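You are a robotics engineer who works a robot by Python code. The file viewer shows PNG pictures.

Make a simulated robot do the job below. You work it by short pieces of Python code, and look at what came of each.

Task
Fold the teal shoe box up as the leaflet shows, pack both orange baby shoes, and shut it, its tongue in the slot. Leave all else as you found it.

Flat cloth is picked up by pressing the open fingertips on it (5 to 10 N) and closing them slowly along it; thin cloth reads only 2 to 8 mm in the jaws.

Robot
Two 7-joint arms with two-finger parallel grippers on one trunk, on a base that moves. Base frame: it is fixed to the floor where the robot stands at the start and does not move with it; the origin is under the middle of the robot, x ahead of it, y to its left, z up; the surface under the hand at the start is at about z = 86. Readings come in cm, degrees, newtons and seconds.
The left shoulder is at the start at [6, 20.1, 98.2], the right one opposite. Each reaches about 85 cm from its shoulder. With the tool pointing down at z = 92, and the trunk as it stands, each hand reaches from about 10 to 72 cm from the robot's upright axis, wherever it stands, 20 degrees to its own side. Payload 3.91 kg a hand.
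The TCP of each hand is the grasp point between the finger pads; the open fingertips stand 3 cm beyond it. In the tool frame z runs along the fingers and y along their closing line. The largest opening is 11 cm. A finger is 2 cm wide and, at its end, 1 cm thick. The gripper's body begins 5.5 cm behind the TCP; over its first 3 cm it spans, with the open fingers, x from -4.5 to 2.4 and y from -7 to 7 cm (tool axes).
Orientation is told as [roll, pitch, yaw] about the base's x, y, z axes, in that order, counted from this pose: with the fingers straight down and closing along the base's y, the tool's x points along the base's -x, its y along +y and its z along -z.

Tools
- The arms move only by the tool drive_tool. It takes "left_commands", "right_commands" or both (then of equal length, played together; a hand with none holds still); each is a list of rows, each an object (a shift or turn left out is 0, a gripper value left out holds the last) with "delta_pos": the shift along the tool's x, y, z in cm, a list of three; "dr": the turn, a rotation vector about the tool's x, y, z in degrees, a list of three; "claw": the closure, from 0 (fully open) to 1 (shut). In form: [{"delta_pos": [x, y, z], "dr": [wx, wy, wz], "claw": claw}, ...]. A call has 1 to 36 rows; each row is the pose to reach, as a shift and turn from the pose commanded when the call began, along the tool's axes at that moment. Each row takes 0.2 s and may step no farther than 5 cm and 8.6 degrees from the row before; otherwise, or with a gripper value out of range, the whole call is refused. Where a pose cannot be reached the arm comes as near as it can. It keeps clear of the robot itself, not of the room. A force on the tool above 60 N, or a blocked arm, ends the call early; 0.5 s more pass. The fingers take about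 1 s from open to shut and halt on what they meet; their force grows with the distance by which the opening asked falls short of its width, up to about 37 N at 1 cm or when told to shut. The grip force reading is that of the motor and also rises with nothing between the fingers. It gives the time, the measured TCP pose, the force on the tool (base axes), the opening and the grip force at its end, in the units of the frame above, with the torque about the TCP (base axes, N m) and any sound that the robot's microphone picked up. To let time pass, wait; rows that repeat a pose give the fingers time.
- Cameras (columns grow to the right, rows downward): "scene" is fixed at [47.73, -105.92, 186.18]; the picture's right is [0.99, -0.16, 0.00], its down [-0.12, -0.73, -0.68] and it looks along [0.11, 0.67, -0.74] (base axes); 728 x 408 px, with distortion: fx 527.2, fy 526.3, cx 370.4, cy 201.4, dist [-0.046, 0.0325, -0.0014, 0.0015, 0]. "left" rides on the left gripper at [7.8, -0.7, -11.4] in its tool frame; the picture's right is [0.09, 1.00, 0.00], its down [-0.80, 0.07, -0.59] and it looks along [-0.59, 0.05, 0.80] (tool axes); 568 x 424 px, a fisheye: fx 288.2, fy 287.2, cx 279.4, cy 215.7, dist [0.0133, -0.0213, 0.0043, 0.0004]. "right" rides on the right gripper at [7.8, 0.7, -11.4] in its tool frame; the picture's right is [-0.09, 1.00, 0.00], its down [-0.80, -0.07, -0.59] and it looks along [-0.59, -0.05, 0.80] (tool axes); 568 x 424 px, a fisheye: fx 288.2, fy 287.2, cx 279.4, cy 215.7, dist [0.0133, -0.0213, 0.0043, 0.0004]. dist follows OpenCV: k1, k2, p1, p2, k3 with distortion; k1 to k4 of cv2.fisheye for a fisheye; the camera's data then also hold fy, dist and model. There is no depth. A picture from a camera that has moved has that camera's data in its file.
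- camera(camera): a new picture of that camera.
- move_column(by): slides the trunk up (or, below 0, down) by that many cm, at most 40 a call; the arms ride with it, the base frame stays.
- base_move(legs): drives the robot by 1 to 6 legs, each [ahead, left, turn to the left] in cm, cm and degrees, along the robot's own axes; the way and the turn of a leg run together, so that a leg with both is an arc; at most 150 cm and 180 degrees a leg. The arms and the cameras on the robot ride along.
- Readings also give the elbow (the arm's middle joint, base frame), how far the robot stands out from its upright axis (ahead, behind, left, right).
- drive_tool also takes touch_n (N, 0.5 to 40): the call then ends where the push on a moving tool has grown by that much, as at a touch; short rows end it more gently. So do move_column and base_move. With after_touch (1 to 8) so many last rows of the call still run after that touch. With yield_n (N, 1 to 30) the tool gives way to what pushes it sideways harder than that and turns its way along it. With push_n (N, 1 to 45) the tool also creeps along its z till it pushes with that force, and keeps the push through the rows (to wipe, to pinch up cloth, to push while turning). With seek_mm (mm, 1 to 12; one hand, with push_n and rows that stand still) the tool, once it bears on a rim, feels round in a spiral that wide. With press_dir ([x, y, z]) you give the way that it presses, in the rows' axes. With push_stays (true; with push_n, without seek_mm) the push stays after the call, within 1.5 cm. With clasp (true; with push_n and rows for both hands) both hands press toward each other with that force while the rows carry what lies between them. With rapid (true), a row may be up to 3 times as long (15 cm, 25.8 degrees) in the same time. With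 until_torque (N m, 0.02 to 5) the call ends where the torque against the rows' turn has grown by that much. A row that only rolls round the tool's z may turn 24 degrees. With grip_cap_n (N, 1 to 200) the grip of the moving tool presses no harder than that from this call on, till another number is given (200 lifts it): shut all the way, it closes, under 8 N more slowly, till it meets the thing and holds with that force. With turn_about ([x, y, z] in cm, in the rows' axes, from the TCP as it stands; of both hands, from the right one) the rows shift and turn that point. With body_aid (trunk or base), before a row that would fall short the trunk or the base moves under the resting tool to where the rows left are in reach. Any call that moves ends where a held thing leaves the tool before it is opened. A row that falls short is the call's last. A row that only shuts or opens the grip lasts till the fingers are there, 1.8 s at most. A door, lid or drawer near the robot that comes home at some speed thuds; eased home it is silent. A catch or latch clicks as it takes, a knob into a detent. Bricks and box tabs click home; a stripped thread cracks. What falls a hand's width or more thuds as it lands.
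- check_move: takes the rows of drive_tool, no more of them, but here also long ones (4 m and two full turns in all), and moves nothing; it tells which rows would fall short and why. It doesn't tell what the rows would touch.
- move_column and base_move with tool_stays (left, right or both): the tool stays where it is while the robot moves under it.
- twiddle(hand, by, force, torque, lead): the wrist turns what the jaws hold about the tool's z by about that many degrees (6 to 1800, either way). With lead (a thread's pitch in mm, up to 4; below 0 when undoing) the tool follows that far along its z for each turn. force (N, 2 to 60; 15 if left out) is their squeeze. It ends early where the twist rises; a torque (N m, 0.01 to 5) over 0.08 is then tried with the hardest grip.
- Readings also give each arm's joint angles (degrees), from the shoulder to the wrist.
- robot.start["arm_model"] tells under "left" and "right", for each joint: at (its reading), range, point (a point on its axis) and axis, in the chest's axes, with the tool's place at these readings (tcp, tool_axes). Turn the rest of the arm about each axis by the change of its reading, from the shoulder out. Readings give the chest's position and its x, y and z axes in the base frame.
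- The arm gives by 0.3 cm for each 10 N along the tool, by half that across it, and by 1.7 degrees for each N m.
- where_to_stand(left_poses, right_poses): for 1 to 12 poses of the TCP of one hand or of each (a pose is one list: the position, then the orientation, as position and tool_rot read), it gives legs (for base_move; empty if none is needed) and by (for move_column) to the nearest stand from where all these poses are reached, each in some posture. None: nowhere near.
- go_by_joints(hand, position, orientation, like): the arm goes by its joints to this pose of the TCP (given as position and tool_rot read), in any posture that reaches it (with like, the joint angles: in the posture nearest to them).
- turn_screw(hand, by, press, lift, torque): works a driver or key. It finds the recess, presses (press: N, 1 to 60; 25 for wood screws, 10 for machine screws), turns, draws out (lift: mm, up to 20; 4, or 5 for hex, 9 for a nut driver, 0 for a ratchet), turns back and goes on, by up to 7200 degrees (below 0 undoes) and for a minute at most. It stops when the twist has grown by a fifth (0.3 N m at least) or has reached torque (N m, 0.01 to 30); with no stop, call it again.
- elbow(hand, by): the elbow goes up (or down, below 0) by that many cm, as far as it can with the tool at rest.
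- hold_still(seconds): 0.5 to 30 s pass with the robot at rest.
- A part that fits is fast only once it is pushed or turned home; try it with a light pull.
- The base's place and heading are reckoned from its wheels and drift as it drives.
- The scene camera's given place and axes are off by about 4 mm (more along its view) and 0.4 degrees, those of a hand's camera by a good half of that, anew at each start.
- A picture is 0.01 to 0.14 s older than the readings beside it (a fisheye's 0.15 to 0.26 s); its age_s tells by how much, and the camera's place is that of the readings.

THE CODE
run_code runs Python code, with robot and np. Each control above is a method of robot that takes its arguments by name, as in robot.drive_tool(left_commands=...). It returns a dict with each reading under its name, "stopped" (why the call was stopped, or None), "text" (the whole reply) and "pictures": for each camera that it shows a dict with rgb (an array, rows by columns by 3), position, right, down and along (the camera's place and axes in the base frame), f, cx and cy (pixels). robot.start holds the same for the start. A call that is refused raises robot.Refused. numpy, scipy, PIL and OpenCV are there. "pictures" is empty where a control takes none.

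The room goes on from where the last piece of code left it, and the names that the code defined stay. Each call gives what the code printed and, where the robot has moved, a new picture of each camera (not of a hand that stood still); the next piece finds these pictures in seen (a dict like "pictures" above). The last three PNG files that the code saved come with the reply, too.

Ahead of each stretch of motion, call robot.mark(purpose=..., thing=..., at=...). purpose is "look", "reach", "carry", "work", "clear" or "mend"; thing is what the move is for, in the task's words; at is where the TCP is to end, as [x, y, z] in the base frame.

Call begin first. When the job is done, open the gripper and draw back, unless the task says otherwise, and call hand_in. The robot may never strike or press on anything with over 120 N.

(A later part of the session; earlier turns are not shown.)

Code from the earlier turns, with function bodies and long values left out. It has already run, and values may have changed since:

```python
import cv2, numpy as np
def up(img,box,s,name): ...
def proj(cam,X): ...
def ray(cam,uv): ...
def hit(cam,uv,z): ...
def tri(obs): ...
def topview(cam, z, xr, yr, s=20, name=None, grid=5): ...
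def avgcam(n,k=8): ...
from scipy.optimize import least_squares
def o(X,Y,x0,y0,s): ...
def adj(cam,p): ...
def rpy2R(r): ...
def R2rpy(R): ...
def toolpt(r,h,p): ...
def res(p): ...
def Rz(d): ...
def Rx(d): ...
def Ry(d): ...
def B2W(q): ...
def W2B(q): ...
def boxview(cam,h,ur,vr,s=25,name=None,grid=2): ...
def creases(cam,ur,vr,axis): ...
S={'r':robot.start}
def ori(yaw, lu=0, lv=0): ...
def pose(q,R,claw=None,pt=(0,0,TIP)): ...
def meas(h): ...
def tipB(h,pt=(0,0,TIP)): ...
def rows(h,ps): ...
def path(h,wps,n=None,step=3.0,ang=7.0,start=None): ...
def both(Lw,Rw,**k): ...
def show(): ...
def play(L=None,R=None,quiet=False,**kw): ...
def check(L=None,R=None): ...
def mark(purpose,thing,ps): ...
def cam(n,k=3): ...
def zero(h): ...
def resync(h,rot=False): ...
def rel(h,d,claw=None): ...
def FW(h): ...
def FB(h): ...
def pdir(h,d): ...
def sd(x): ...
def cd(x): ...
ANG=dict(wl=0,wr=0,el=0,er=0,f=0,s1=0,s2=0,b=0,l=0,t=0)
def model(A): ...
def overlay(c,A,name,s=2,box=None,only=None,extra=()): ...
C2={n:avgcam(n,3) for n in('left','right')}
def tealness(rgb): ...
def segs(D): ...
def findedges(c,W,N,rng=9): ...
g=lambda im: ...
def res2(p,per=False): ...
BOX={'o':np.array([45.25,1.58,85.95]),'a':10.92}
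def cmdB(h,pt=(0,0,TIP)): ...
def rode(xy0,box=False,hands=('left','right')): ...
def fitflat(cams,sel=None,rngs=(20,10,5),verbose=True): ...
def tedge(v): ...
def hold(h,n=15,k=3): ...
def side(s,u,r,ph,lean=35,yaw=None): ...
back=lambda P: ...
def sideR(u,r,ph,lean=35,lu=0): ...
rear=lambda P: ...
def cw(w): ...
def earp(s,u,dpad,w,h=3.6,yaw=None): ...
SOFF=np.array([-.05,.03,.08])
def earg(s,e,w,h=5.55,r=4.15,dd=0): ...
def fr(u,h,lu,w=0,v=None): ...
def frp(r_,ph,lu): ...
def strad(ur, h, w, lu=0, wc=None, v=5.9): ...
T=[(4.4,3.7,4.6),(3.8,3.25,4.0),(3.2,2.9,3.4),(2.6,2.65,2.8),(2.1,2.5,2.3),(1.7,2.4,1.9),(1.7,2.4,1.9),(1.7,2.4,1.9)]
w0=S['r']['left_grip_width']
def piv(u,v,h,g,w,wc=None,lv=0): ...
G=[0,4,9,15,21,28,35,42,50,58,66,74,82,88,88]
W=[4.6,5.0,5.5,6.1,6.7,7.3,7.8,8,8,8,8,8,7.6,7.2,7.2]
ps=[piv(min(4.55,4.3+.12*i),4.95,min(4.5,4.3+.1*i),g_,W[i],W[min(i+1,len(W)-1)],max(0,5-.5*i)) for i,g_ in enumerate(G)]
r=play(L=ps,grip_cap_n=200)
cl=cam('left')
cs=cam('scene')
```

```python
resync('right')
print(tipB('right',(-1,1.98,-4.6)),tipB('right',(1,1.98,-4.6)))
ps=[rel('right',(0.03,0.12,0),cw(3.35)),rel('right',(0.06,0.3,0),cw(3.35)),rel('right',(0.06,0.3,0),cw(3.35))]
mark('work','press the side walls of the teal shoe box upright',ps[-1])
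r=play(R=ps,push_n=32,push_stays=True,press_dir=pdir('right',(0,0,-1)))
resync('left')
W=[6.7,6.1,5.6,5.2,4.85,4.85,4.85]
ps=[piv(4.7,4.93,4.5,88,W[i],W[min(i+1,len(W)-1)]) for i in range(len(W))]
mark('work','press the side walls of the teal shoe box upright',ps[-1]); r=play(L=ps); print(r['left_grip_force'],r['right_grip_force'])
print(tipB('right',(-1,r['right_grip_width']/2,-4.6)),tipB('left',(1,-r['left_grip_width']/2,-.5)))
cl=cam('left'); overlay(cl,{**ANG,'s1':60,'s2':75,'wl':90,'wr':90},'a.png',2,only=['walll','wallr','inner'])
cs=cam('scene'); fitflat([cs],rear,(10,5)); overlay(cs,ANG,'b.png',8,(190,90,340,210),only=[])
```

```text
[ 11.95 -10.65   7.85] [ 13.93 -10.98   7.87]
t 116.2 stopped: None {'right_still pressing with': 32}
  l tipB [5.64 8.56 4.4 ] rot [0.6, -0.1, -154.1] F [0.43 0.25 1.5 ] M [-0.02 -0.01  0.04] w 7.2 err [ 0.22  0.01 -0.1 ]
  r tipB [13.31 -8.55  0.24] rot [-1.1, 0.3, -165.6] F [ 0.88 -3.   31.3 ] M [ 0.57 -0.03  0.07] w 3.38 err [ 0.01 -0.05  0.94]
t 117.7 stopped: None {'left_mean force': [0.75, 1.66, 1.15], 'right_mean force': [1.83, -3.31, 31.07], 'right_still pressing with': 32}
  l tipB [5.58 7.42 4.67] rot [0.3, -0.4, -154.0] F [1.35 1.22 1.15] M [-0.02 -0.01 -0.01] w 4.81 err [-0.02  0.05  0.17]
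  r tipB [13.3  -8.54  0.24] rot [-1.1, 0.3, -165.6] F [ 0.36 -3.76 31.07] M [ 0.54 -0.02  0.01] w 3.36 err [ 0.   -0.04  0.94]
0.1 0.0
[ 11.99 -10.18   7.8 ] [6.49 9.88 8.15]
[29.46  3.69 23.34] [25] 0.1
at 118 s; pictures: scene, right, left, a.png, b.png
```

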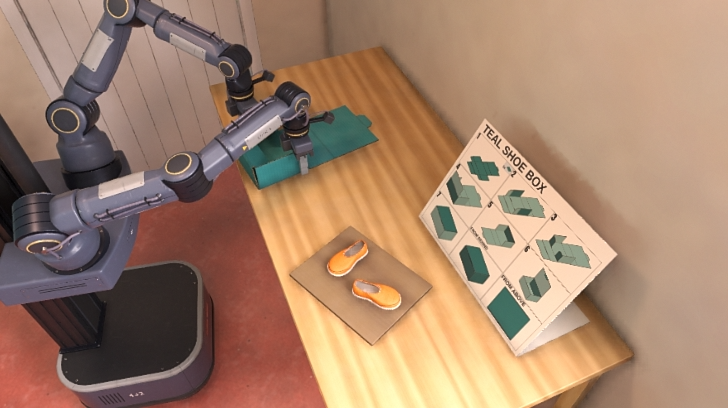

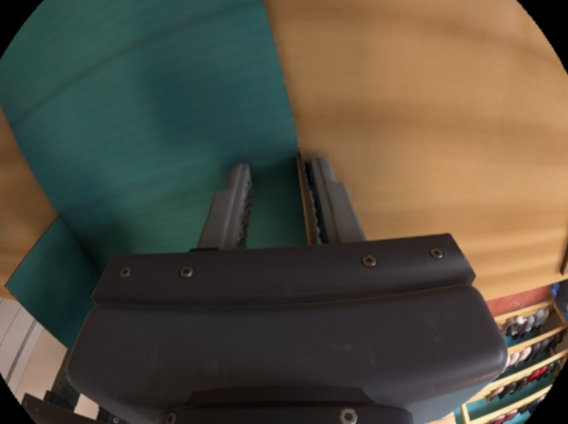

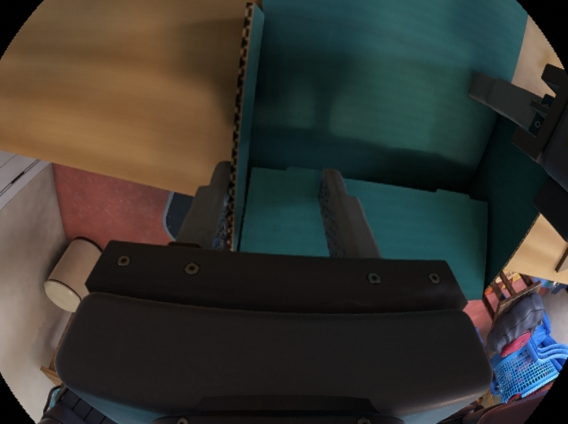

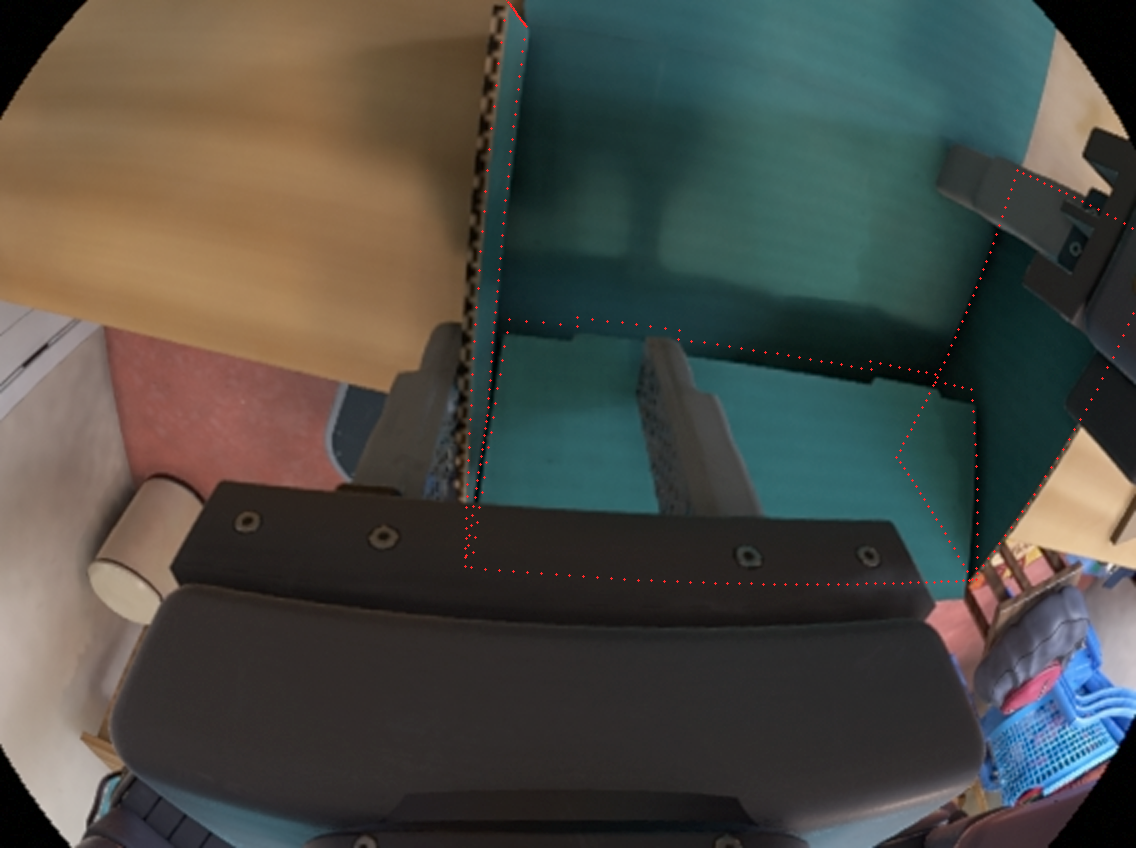

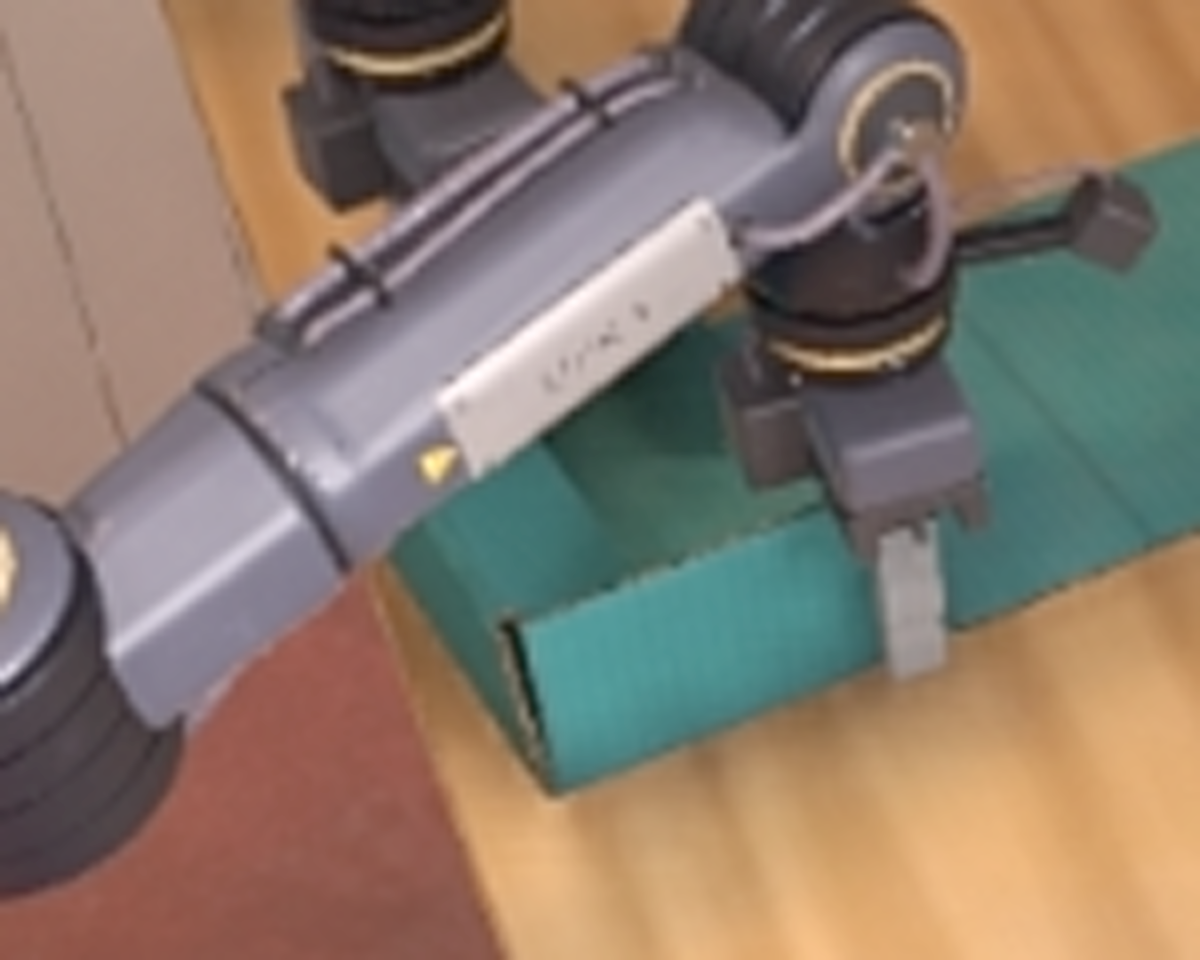

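```python
T=[(4.35,4.15),(3.95,3.8),(3.45,3.4),(2.9,3.05),(2.4,2.75),(1.95,2.55),(1.6,2.4),(1.3,2.3),(1.1,2.25),(0.95,2.2),(0.85,2.2),(0.85,2.2),(0.85,2.2)]
ps=[piv(u,4.93,h,88,4.85) for u,h in T]
mark('work','press the tabs of the teal shoe box into their slots',ps[-1]); r=play(L=ps,touch_n=10); print(r['text'][-300:]); print(tipB('left',(-1,2.4,3)))
cl=cam('left'); overlay(cl,{**ANG,'s1':90,'s2':90,'wl':90,'wr':90},'a.png',3,(150,100,568,340),only=['inner'])
cs=cam('scene'); fitflat([cs],rear,(10,5)); overlay(cs,ANG,'b.png',8,(190,90,340,210),only=[])
up(g(cl['rgb']),(220,150,500,320),5,'c.png')
```

```text
t 120.6 stopped: None {'left_mean force': [3.91, 2.22, 0.25], 'right_mean force': [0.47, -2.83, 31.02], 'right_still pressing with': 32}
  l tipB [1.8  7.37 2.35] rot [0.4, -0.2, -154.0] F [4.47 0.48 0.25] M [-0.03 -0.14  0.1 ] w 4.85 err [0.04 0.   0.15]
  r tipB [13.3  -8.54  0.24] rot [-1.1, 0.3, -165.5] F [-0.69 -2.78 31.02] M [ 0.53 -0.01  0.07] w 3.36 err [ 0.   -0.04  0.94]
llow a turn about the tool's z of: [60.0, -360.0]
trunk travel left (down, up): [-42.8, 16.2]
robot x, y, heading: [-20.61, -0.53, 2.7]
stands out: [75.6, 28.7, 35.2, 28.7]
chest position: [-20.29, -0.46, 98.43]
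chest axes: [[0.9986, 0.052, -0.0009], [-0.052, 0.9986, -0.0002], [0.0009, 0.0002, 1.0]]
[0.91 4.93 2.37]
[29.44  3.66 23.43] [25] 0.12
at 121 s; pictures: scene, left, a.png, b.png, c.png
```

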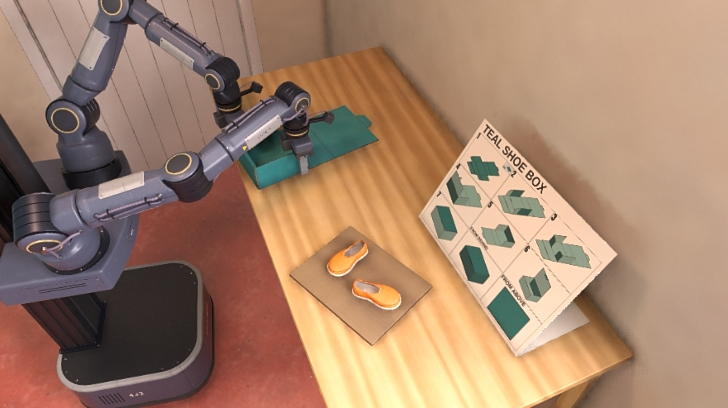

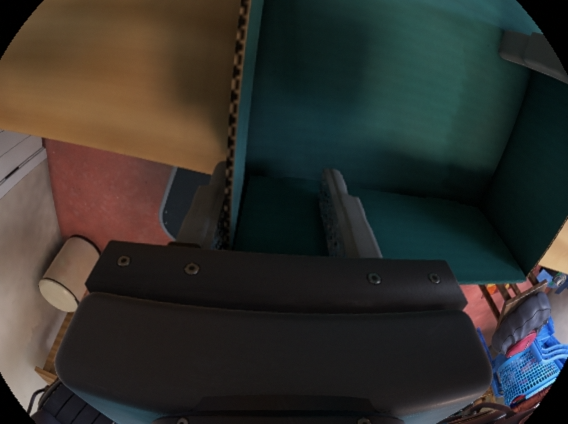

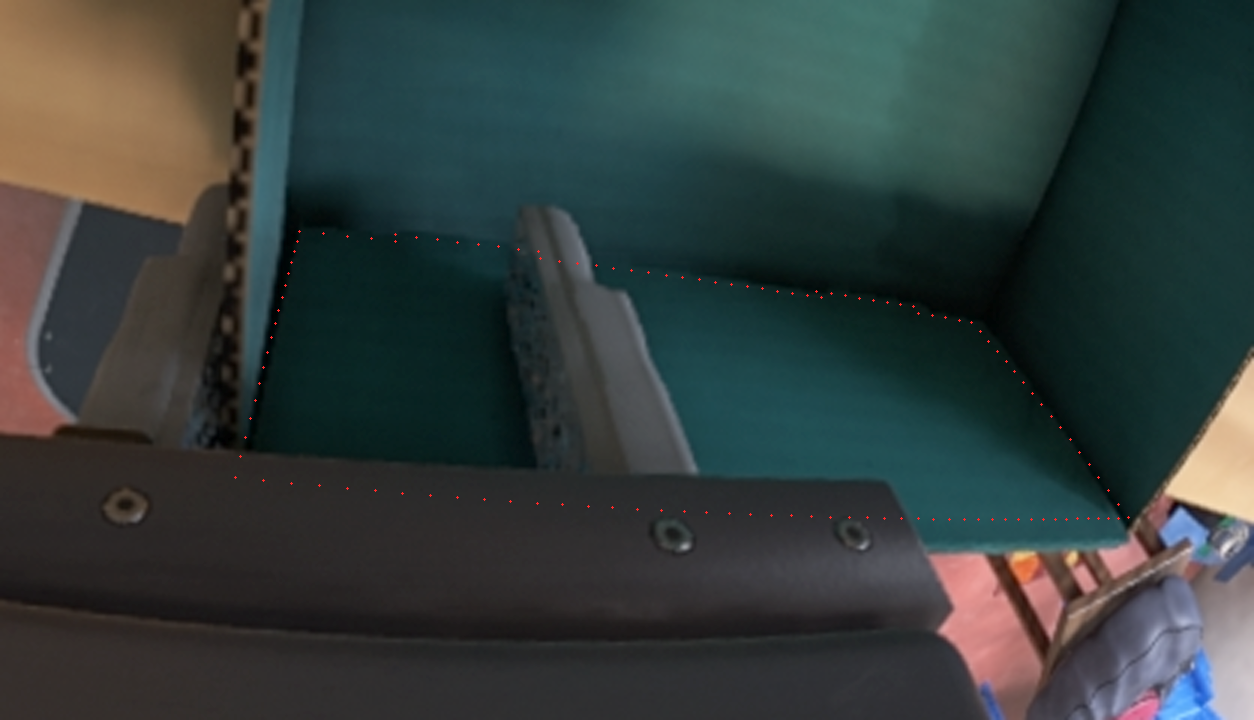

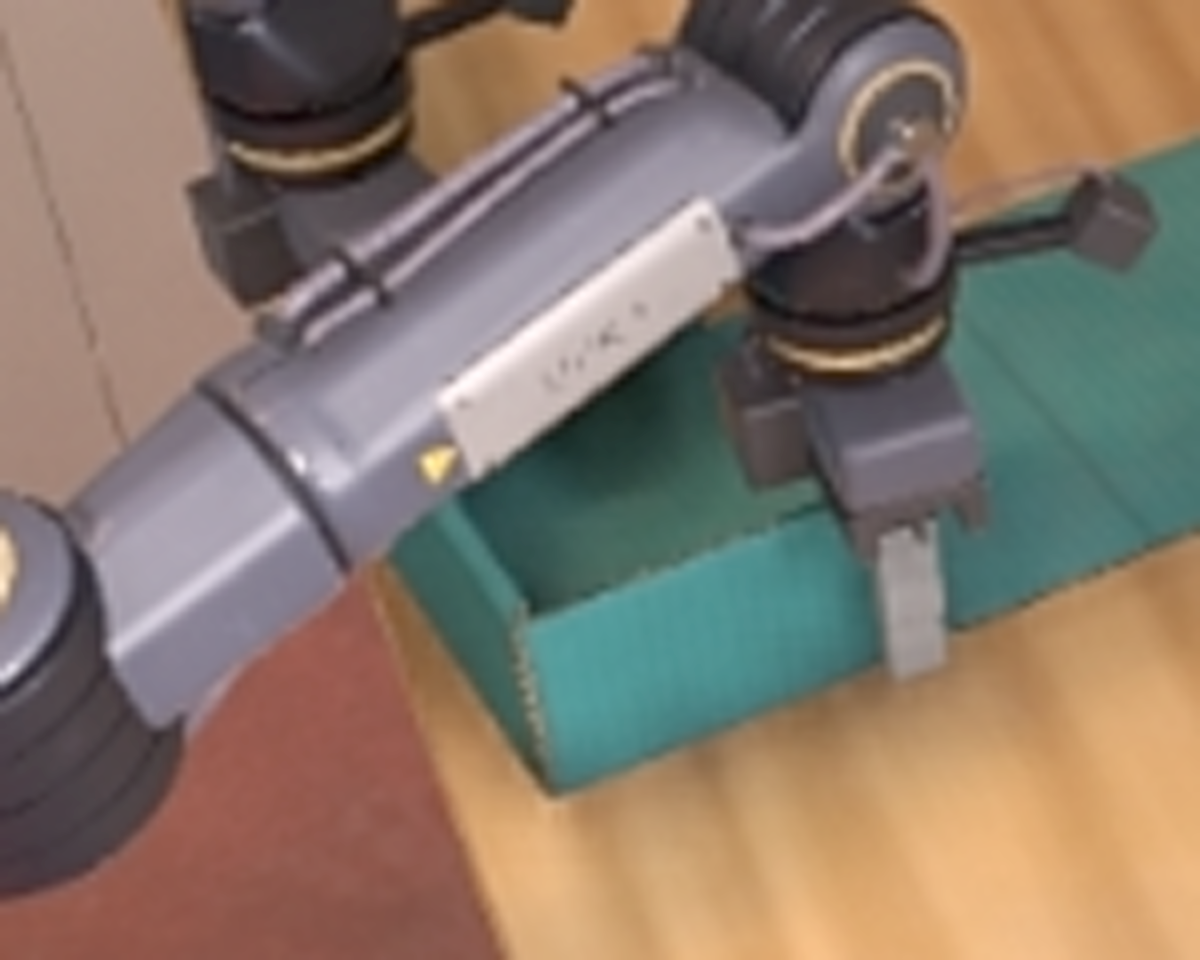

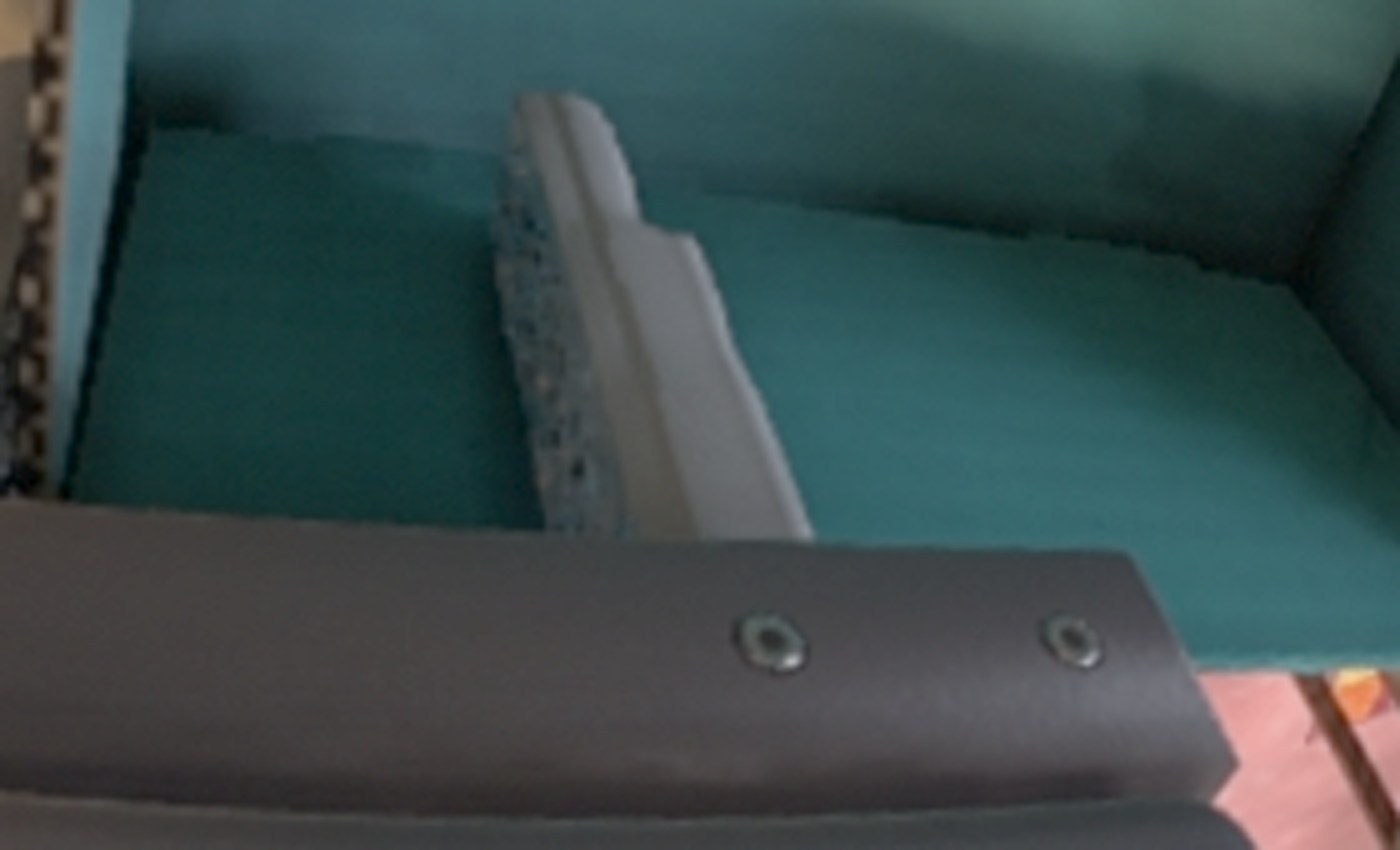

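```python
T=[(0.75,2.15),(0.65,2.1),(0.55,2.05),(0.45,2.0),(0.38,1.95),(0.38,1.95),(0.38,1.95)]
ps=[piv(u,4.93,h,88,4.85) for u,h in T]
r=play(L=ps,touch_n=12); print(r['text']); print(tipB('left',(-1,2.4,3)))
cl=cam('left'); overlay(cl,{**ANG,'s1':90,'s2':90,'wl':90,'wr':90},'a.png',3,(150,100,568,340),only=['slotl','slotr'])
cs=cam('scene'); fitflat([cs],rear,(10,5)); overlay(cs,ANG,'b.png',8,(190,90,340,210),only=[])
up(g(cl['rgb']),(220,150,500,320),5,'c.png')
```

```text
t 122.2 stopped: None {'left_mean force': [6.85, 3.76, 4.88], 'right_mean force': [0.38, -3.27, 31.98], 'right_still pressing with': 32}
  l tipB [1.56 7.38 2.23] rot [0.6, -0.2, -153.6] F [7.78 0.72 4.88] M [-0.05  0.04  0.23] w 4.85 err [0.27 0.03 0.28]
  r tipB [13.29 -8.52  0.24] rot [-1.1, 0.2, -165.6] F [-0.95 -3.15 31.98] M [ 0.55 -0.01  0.08] w 3.36 err [-0.   -0.03  0.94]
time_s: 122.2
left_position: [27.97, 11.15, 91.18]
left_tool_rot: [0.6, -0.2, -153.6]
left_wrist_force: [6.7, 3.7, 4.2]
left_mean force: [6.85, 3.76, 4.88]
left_moment: [-0.06, 0.02, 0.23]
left_grip_width: 4.85
left_grip_force: 0.4
left_joint angles: [-4.6, 37.8, 21.2, 90.0, -33.9, 66.4, -116.8]
left_elbow: [5.15, 28.73, 124.31]
right_position: [45.07, 1.13, 89.19]
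right_tool_rot: [-1.1, 0.2, -165.6]
right_wrist_force: [0.2, -2.8, 31.4]
right_mean force: [0.38, -3.27, 31.98]
right_still pressing with: 32
right_moment: [0.51, 0.21, 0.08]
right_grip_width: 3.36
right_grip_force: 0.0
right_joint angles: [-6.3, 81.8, 73.3, 28.4, -87.5, 99.8, -159.4]
right_elbow: [20.2, -16.61, 104.39]
left joints allow a turn about the tool's z of: [60.0, -360.0]
trunk travel left (down, up): [-42.8, 16.2]
robot x, y, heading: [-20.6, -0.53, 2.7]
stands out: [75.6, 28.7, 35.2, 28.7]
chest position: [-20.28, -0.44, 98.43]
chest axes: [[0.9986, 0.052, -0.001], [-0.052, 0.9986, -0.0003], [0.001, 0.0004, 1.0]]
[0.69 4.94 2.26]
[29.44  3.62 23.58] [25] 0.09
at 122 s; pictures: scene, a.png, b.png, c.png
```

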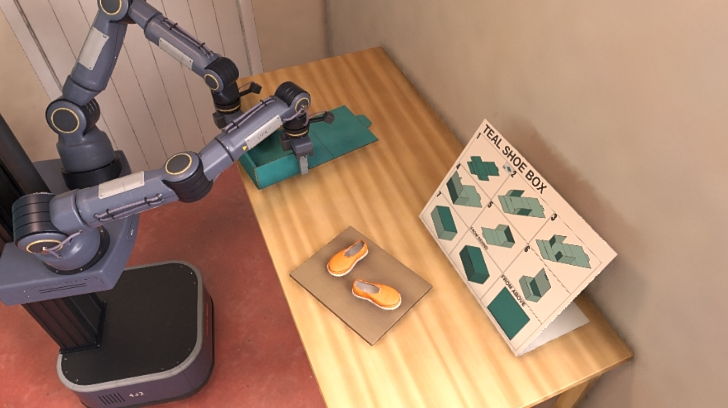

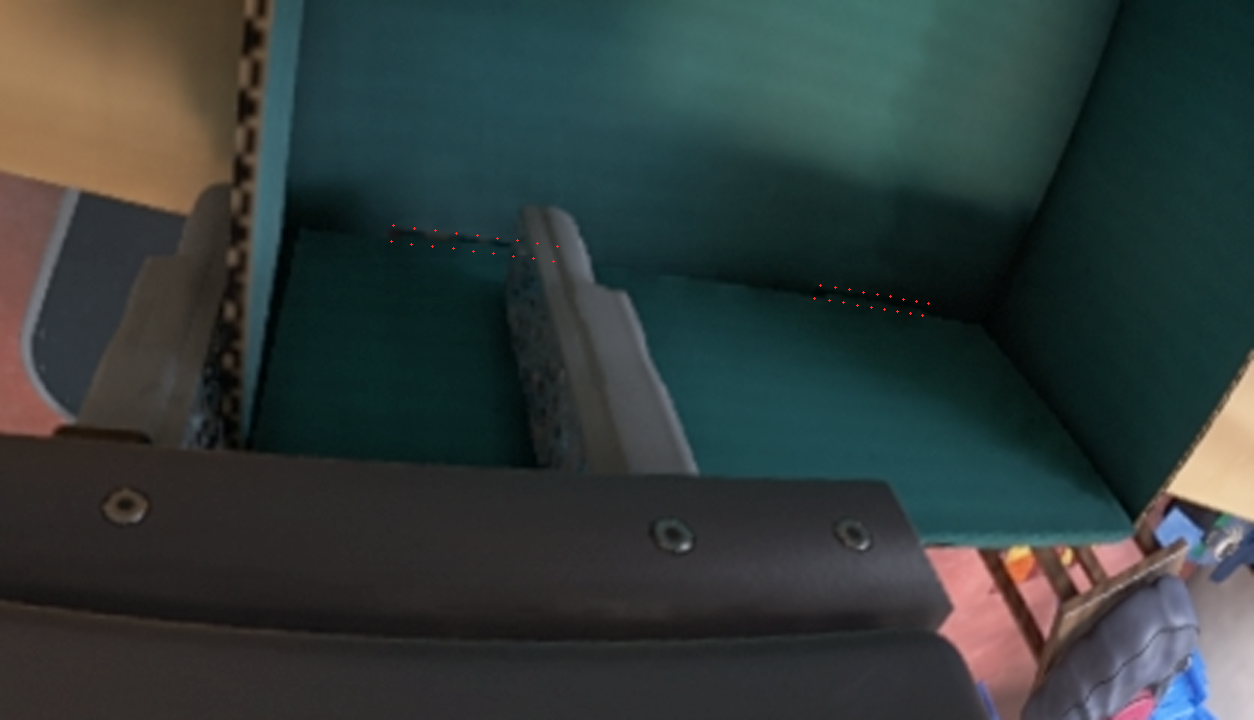

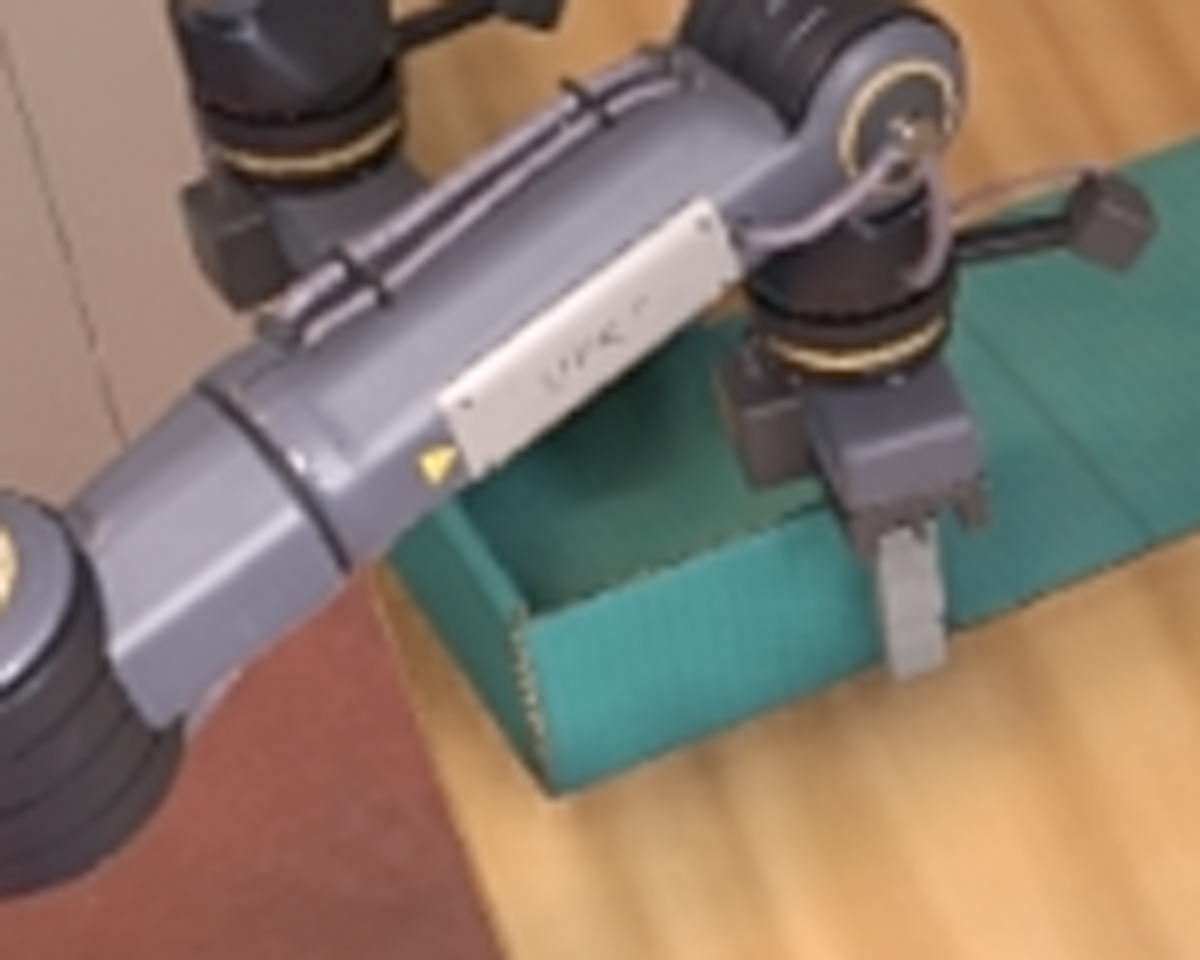

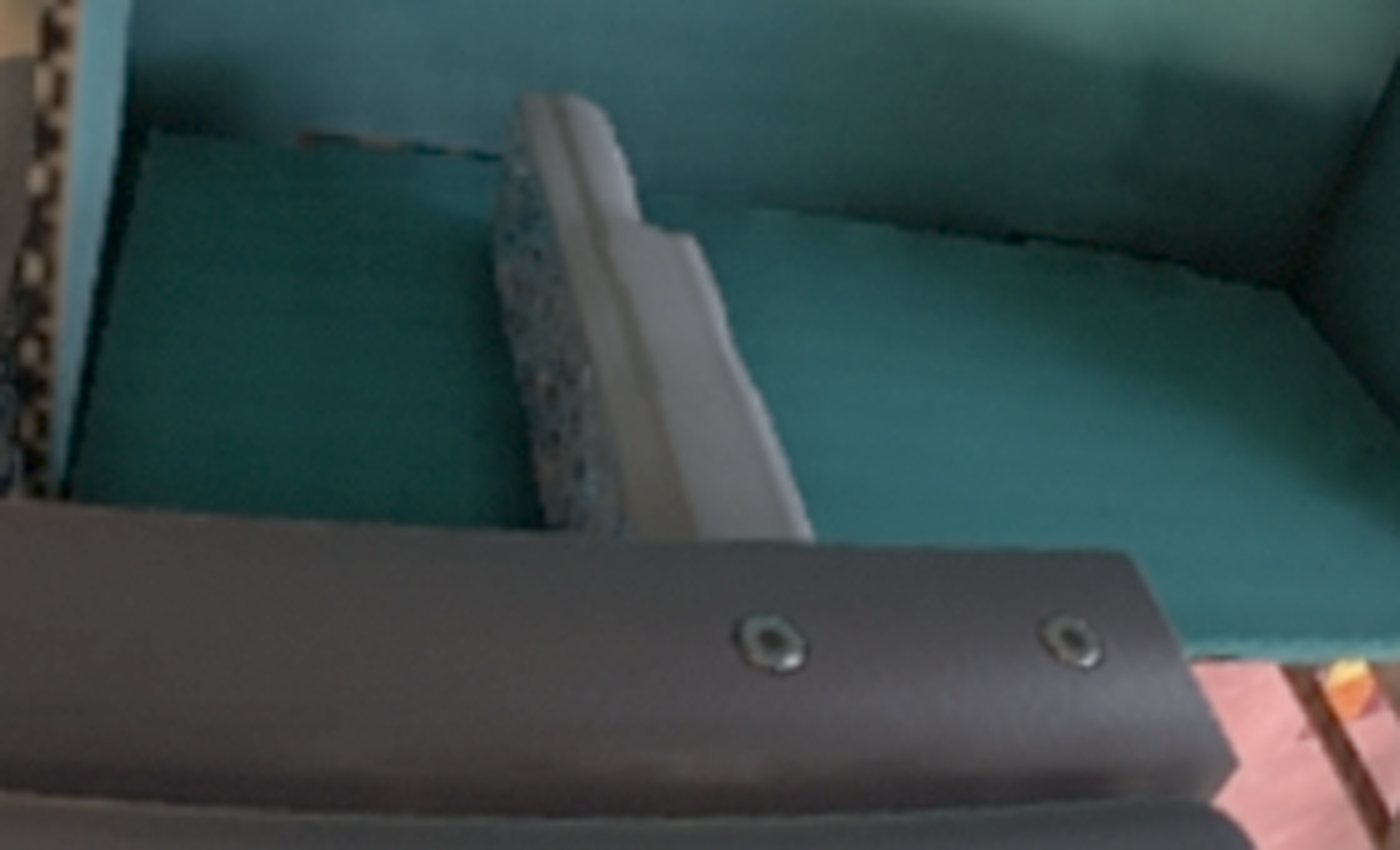

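```python
T=[(0.36,1.8),(0.36,1.65),(0.36,1.6),(0.36,1.6)]
ps=[piv(u,4.93,h,88,4.85) for u,h in T]
r=play(L=ps); print(tipB('left',(-1,2.4,3)))
up(g(cam('left')['rgb']),(220,150,560,320),4,'a.png')
T=[(0.6,1.65),(0.9,1.75),(1.3,1.85),(1.8,1.9),(1.8,1.9),(1.8,1.9)]
ps=[piv(u,4.93,h,88,4.85) for u,h in T]
mark('clear','front wall of the teal shoe box',ps[-1]); r=play(L=ps); print(tipB('left',(-1,2.4,3)))
cl=cam('left'); up(g(cl['rgb']),(220,150,560,320),4,'c.png')
cs=cam('scene'); fitflat([cs],rear,(10,5)); overlay(cs,ANG,'b.png',8,(190,90,340,210),only=[])
```

```text
t 123.1 stopped: None {'right_still pressing with': 32}
  l tipB [1.54 7.35 1.92] rot [0.6, -0.5, -153.5] F [8.35 0.41 6.3 ] M [-0.13  0.09  0.24] w 4.83 err [ 0.29 -0.    0.32]
  r tipB [13.29 -8.51  0.24] rot [-1.1, 0.2, -165.5] F [-0.9  -2.33 30.7 ] M [ 0.58 -0.04  0.12] w 3.36 err [-0.01 -0.01  0.94]
[0.67 4.9  1.95]
t 124.4 stopped: None {'left_mean force': [0.79, 1.07, 0.03], 'right_mean force': [0.77, -2.35, 30.94], 'right_still pressing with': 32}
  l tipB [2.63 7.33 1.91] rot [0.1, -0.1, -154.1] F [1.15 0.67 0.03] M [ 0.06 -0.01  0.05] w 4.82 err [-0.08 -0.05  0.01]
  r tipB [13.29 -8.52  0.24] rot [-1.2, 0.4, -165.4] F [-0.23 -2.46 30.94] M [ 0.53 -0.06  0.11] w 3.36 err [-0.01 -0.02  0.94]
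[1.73 4.89 1.92]
[29.41  3.64 23.55] [25] 0.1
at 124 s; pictures: scene, left, a.png, c.png, b.png
```

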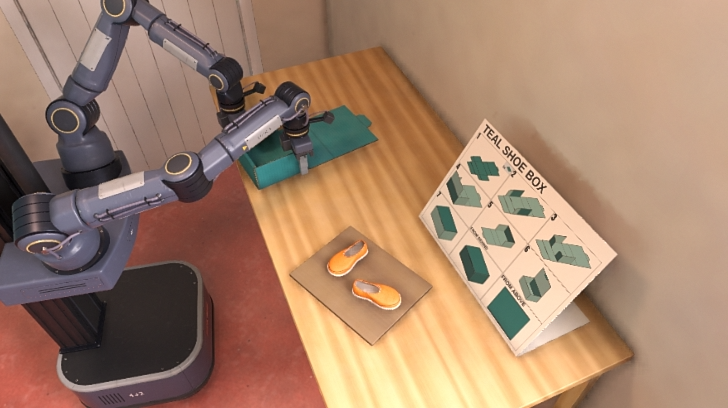

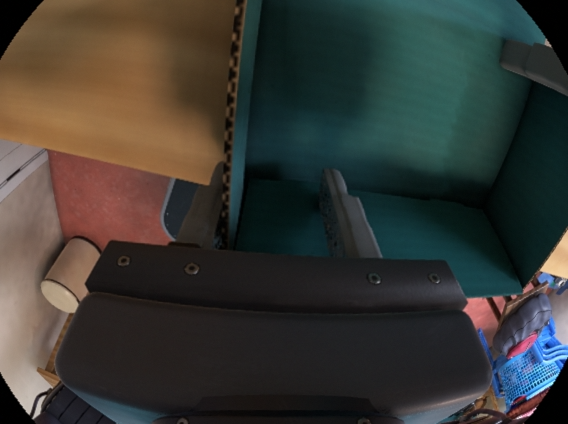

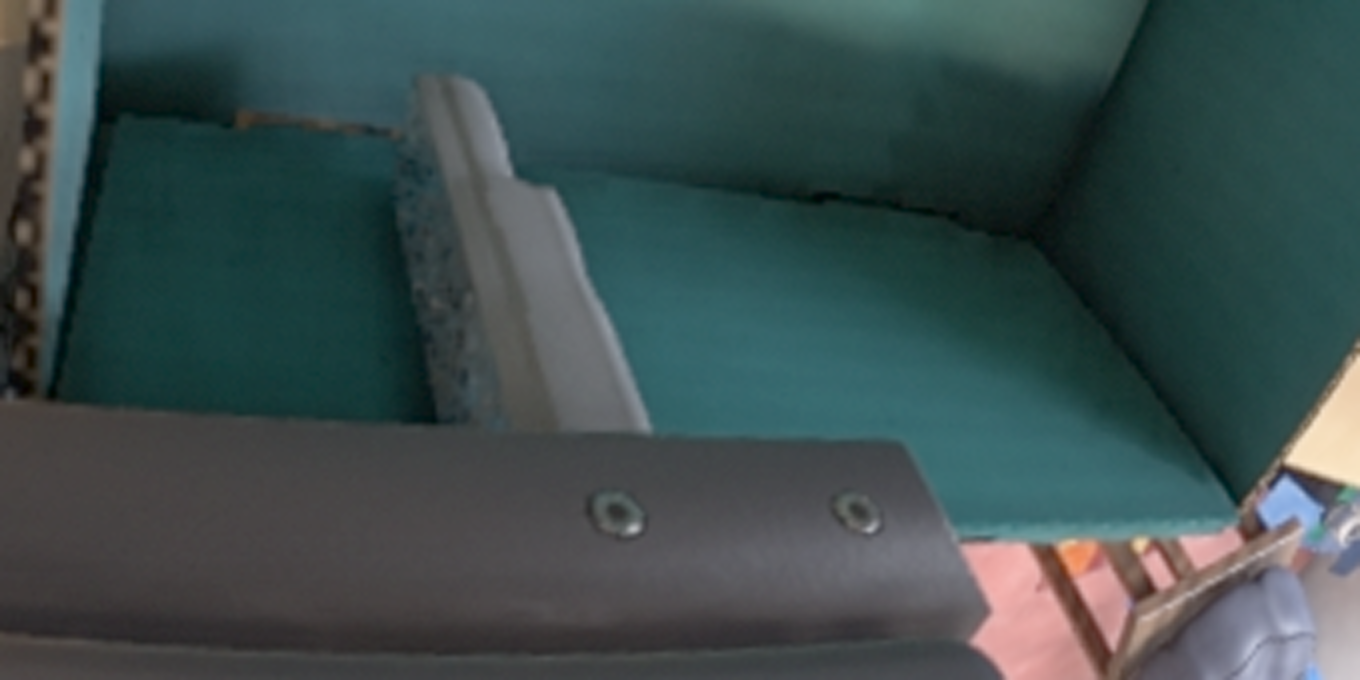

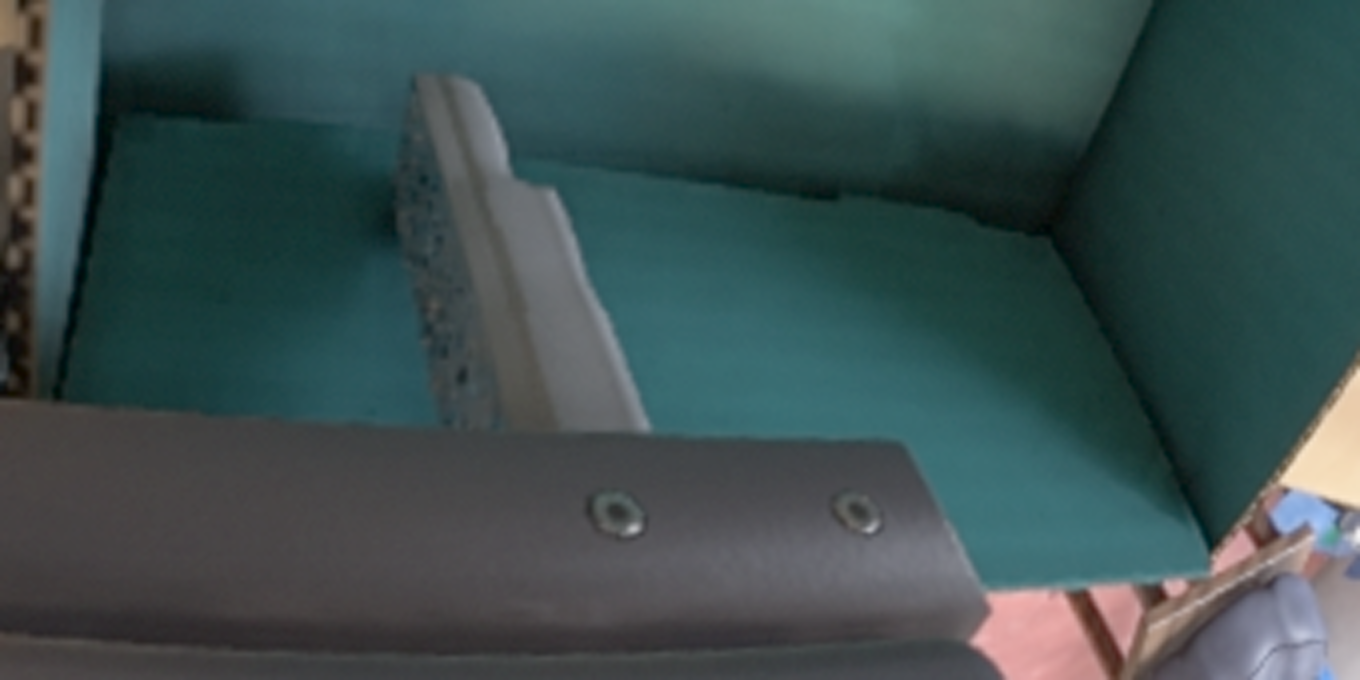

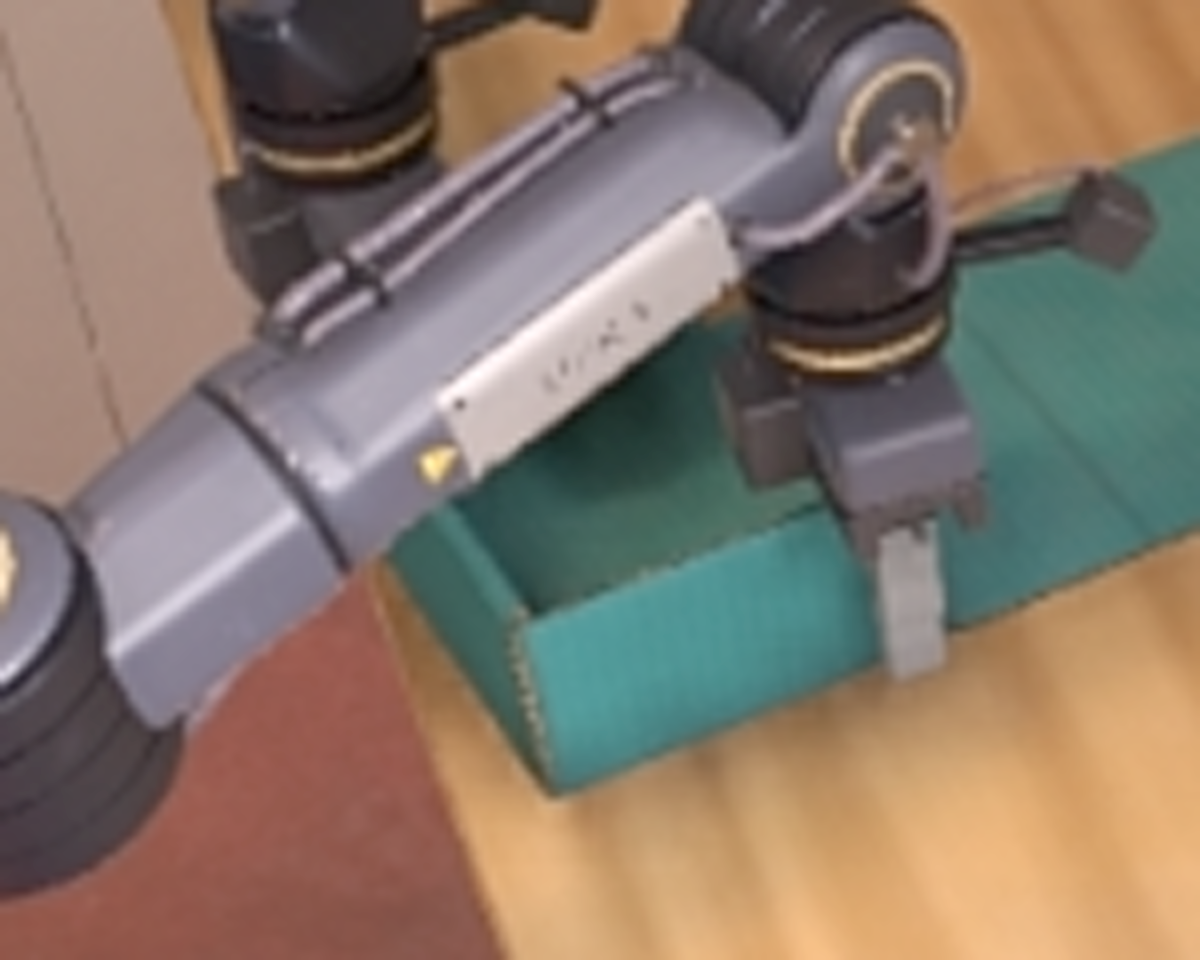

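```python
q=fitflat([cs],rear,(10,5))+SOFF; BOX['o'][:2]=q[:2]; BOX['a']=q[2]
def hitB(c,uv,ax,val):
    o_=W2B(c['position']); d_=ray(c,uv)@Rz(BOX['a']); return o_+d_*(val-o_[ax])/d_[ax]
O=lambda X,Y:o(X,Y,220,150,4)
print('br',hitB(cl,O(1050,237),1,-9.04),'tr',hitB(cl,O(1208,572),1,-9.3),'tab',hitB(cl,O(840,195),1,-3.7),hitB(cl,O(965,212),1,-6.95))
def rr(x):
    u,h,dv,ps_=x; e=np.array([-sd(ps_),0,-cd(ps_)]); b=np.array([u,dv,h])
    P=[b+[0,9.04,0],b+[0,-9.04,0],b+[0,-9.3,0]+7.5*e,b+[0,-3.7,0]-.3*e,b+[0,-6.95,0]-.3*e]
    return (proj(cl,B2W(np.array(P)))-np.array([O(120,115),O(1050,237),O(1208,572),O(840,195),O(965,212)])).ravel()
s=least_squares(rr,[1.8,.7,0,170]); print(s.x,s.fun)
p_,R_=meas('left')
for uv in [(107,241),(450,261),(87,283),(467,305),(57,360),(491,375)]:
    o_=R_.T@(cl['position']-p_); d_=R_.T@ray(cl,np.array(uv,float)); print(o_+d_*(2.4-o_[0])/d_[0],end=' ')
up(g(cl['rgb']),(440,200,568,330),9,'a.png')
up(g(avgcam('scene',10)['rgb']),(228,140,288,195),18,'b.png')
up(g(C2['right']['rgb']),(0,0,568,424),1,'c.png')
```

```text
[29.41  3.64 23.55] [25] 0.1
br [ 1.96 -9.04  0.8 ] tr [ 0.37 -9.3   8.29] tab [ 1.96 -3.7   0.47] [ 1.92 -6.95  0.3 ]
[  2.     0.9    0.12 167.86] [-0.58  0.51 -0.1   0.13 -0.76 -1.01 -0.   -0.35  1.54  0.59]
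[ 2.4  -5.55 -5.77] [ 2.4   5.32 -5.78] [ 2.4  -5.41 -7.47] [ 2.4   5.08 -7.62] [ 2.4  -5.23 -9.83] [ 2.4   4.87 -9.9 ]
at 124 s; pictures: a.png, b.png, c.png
```

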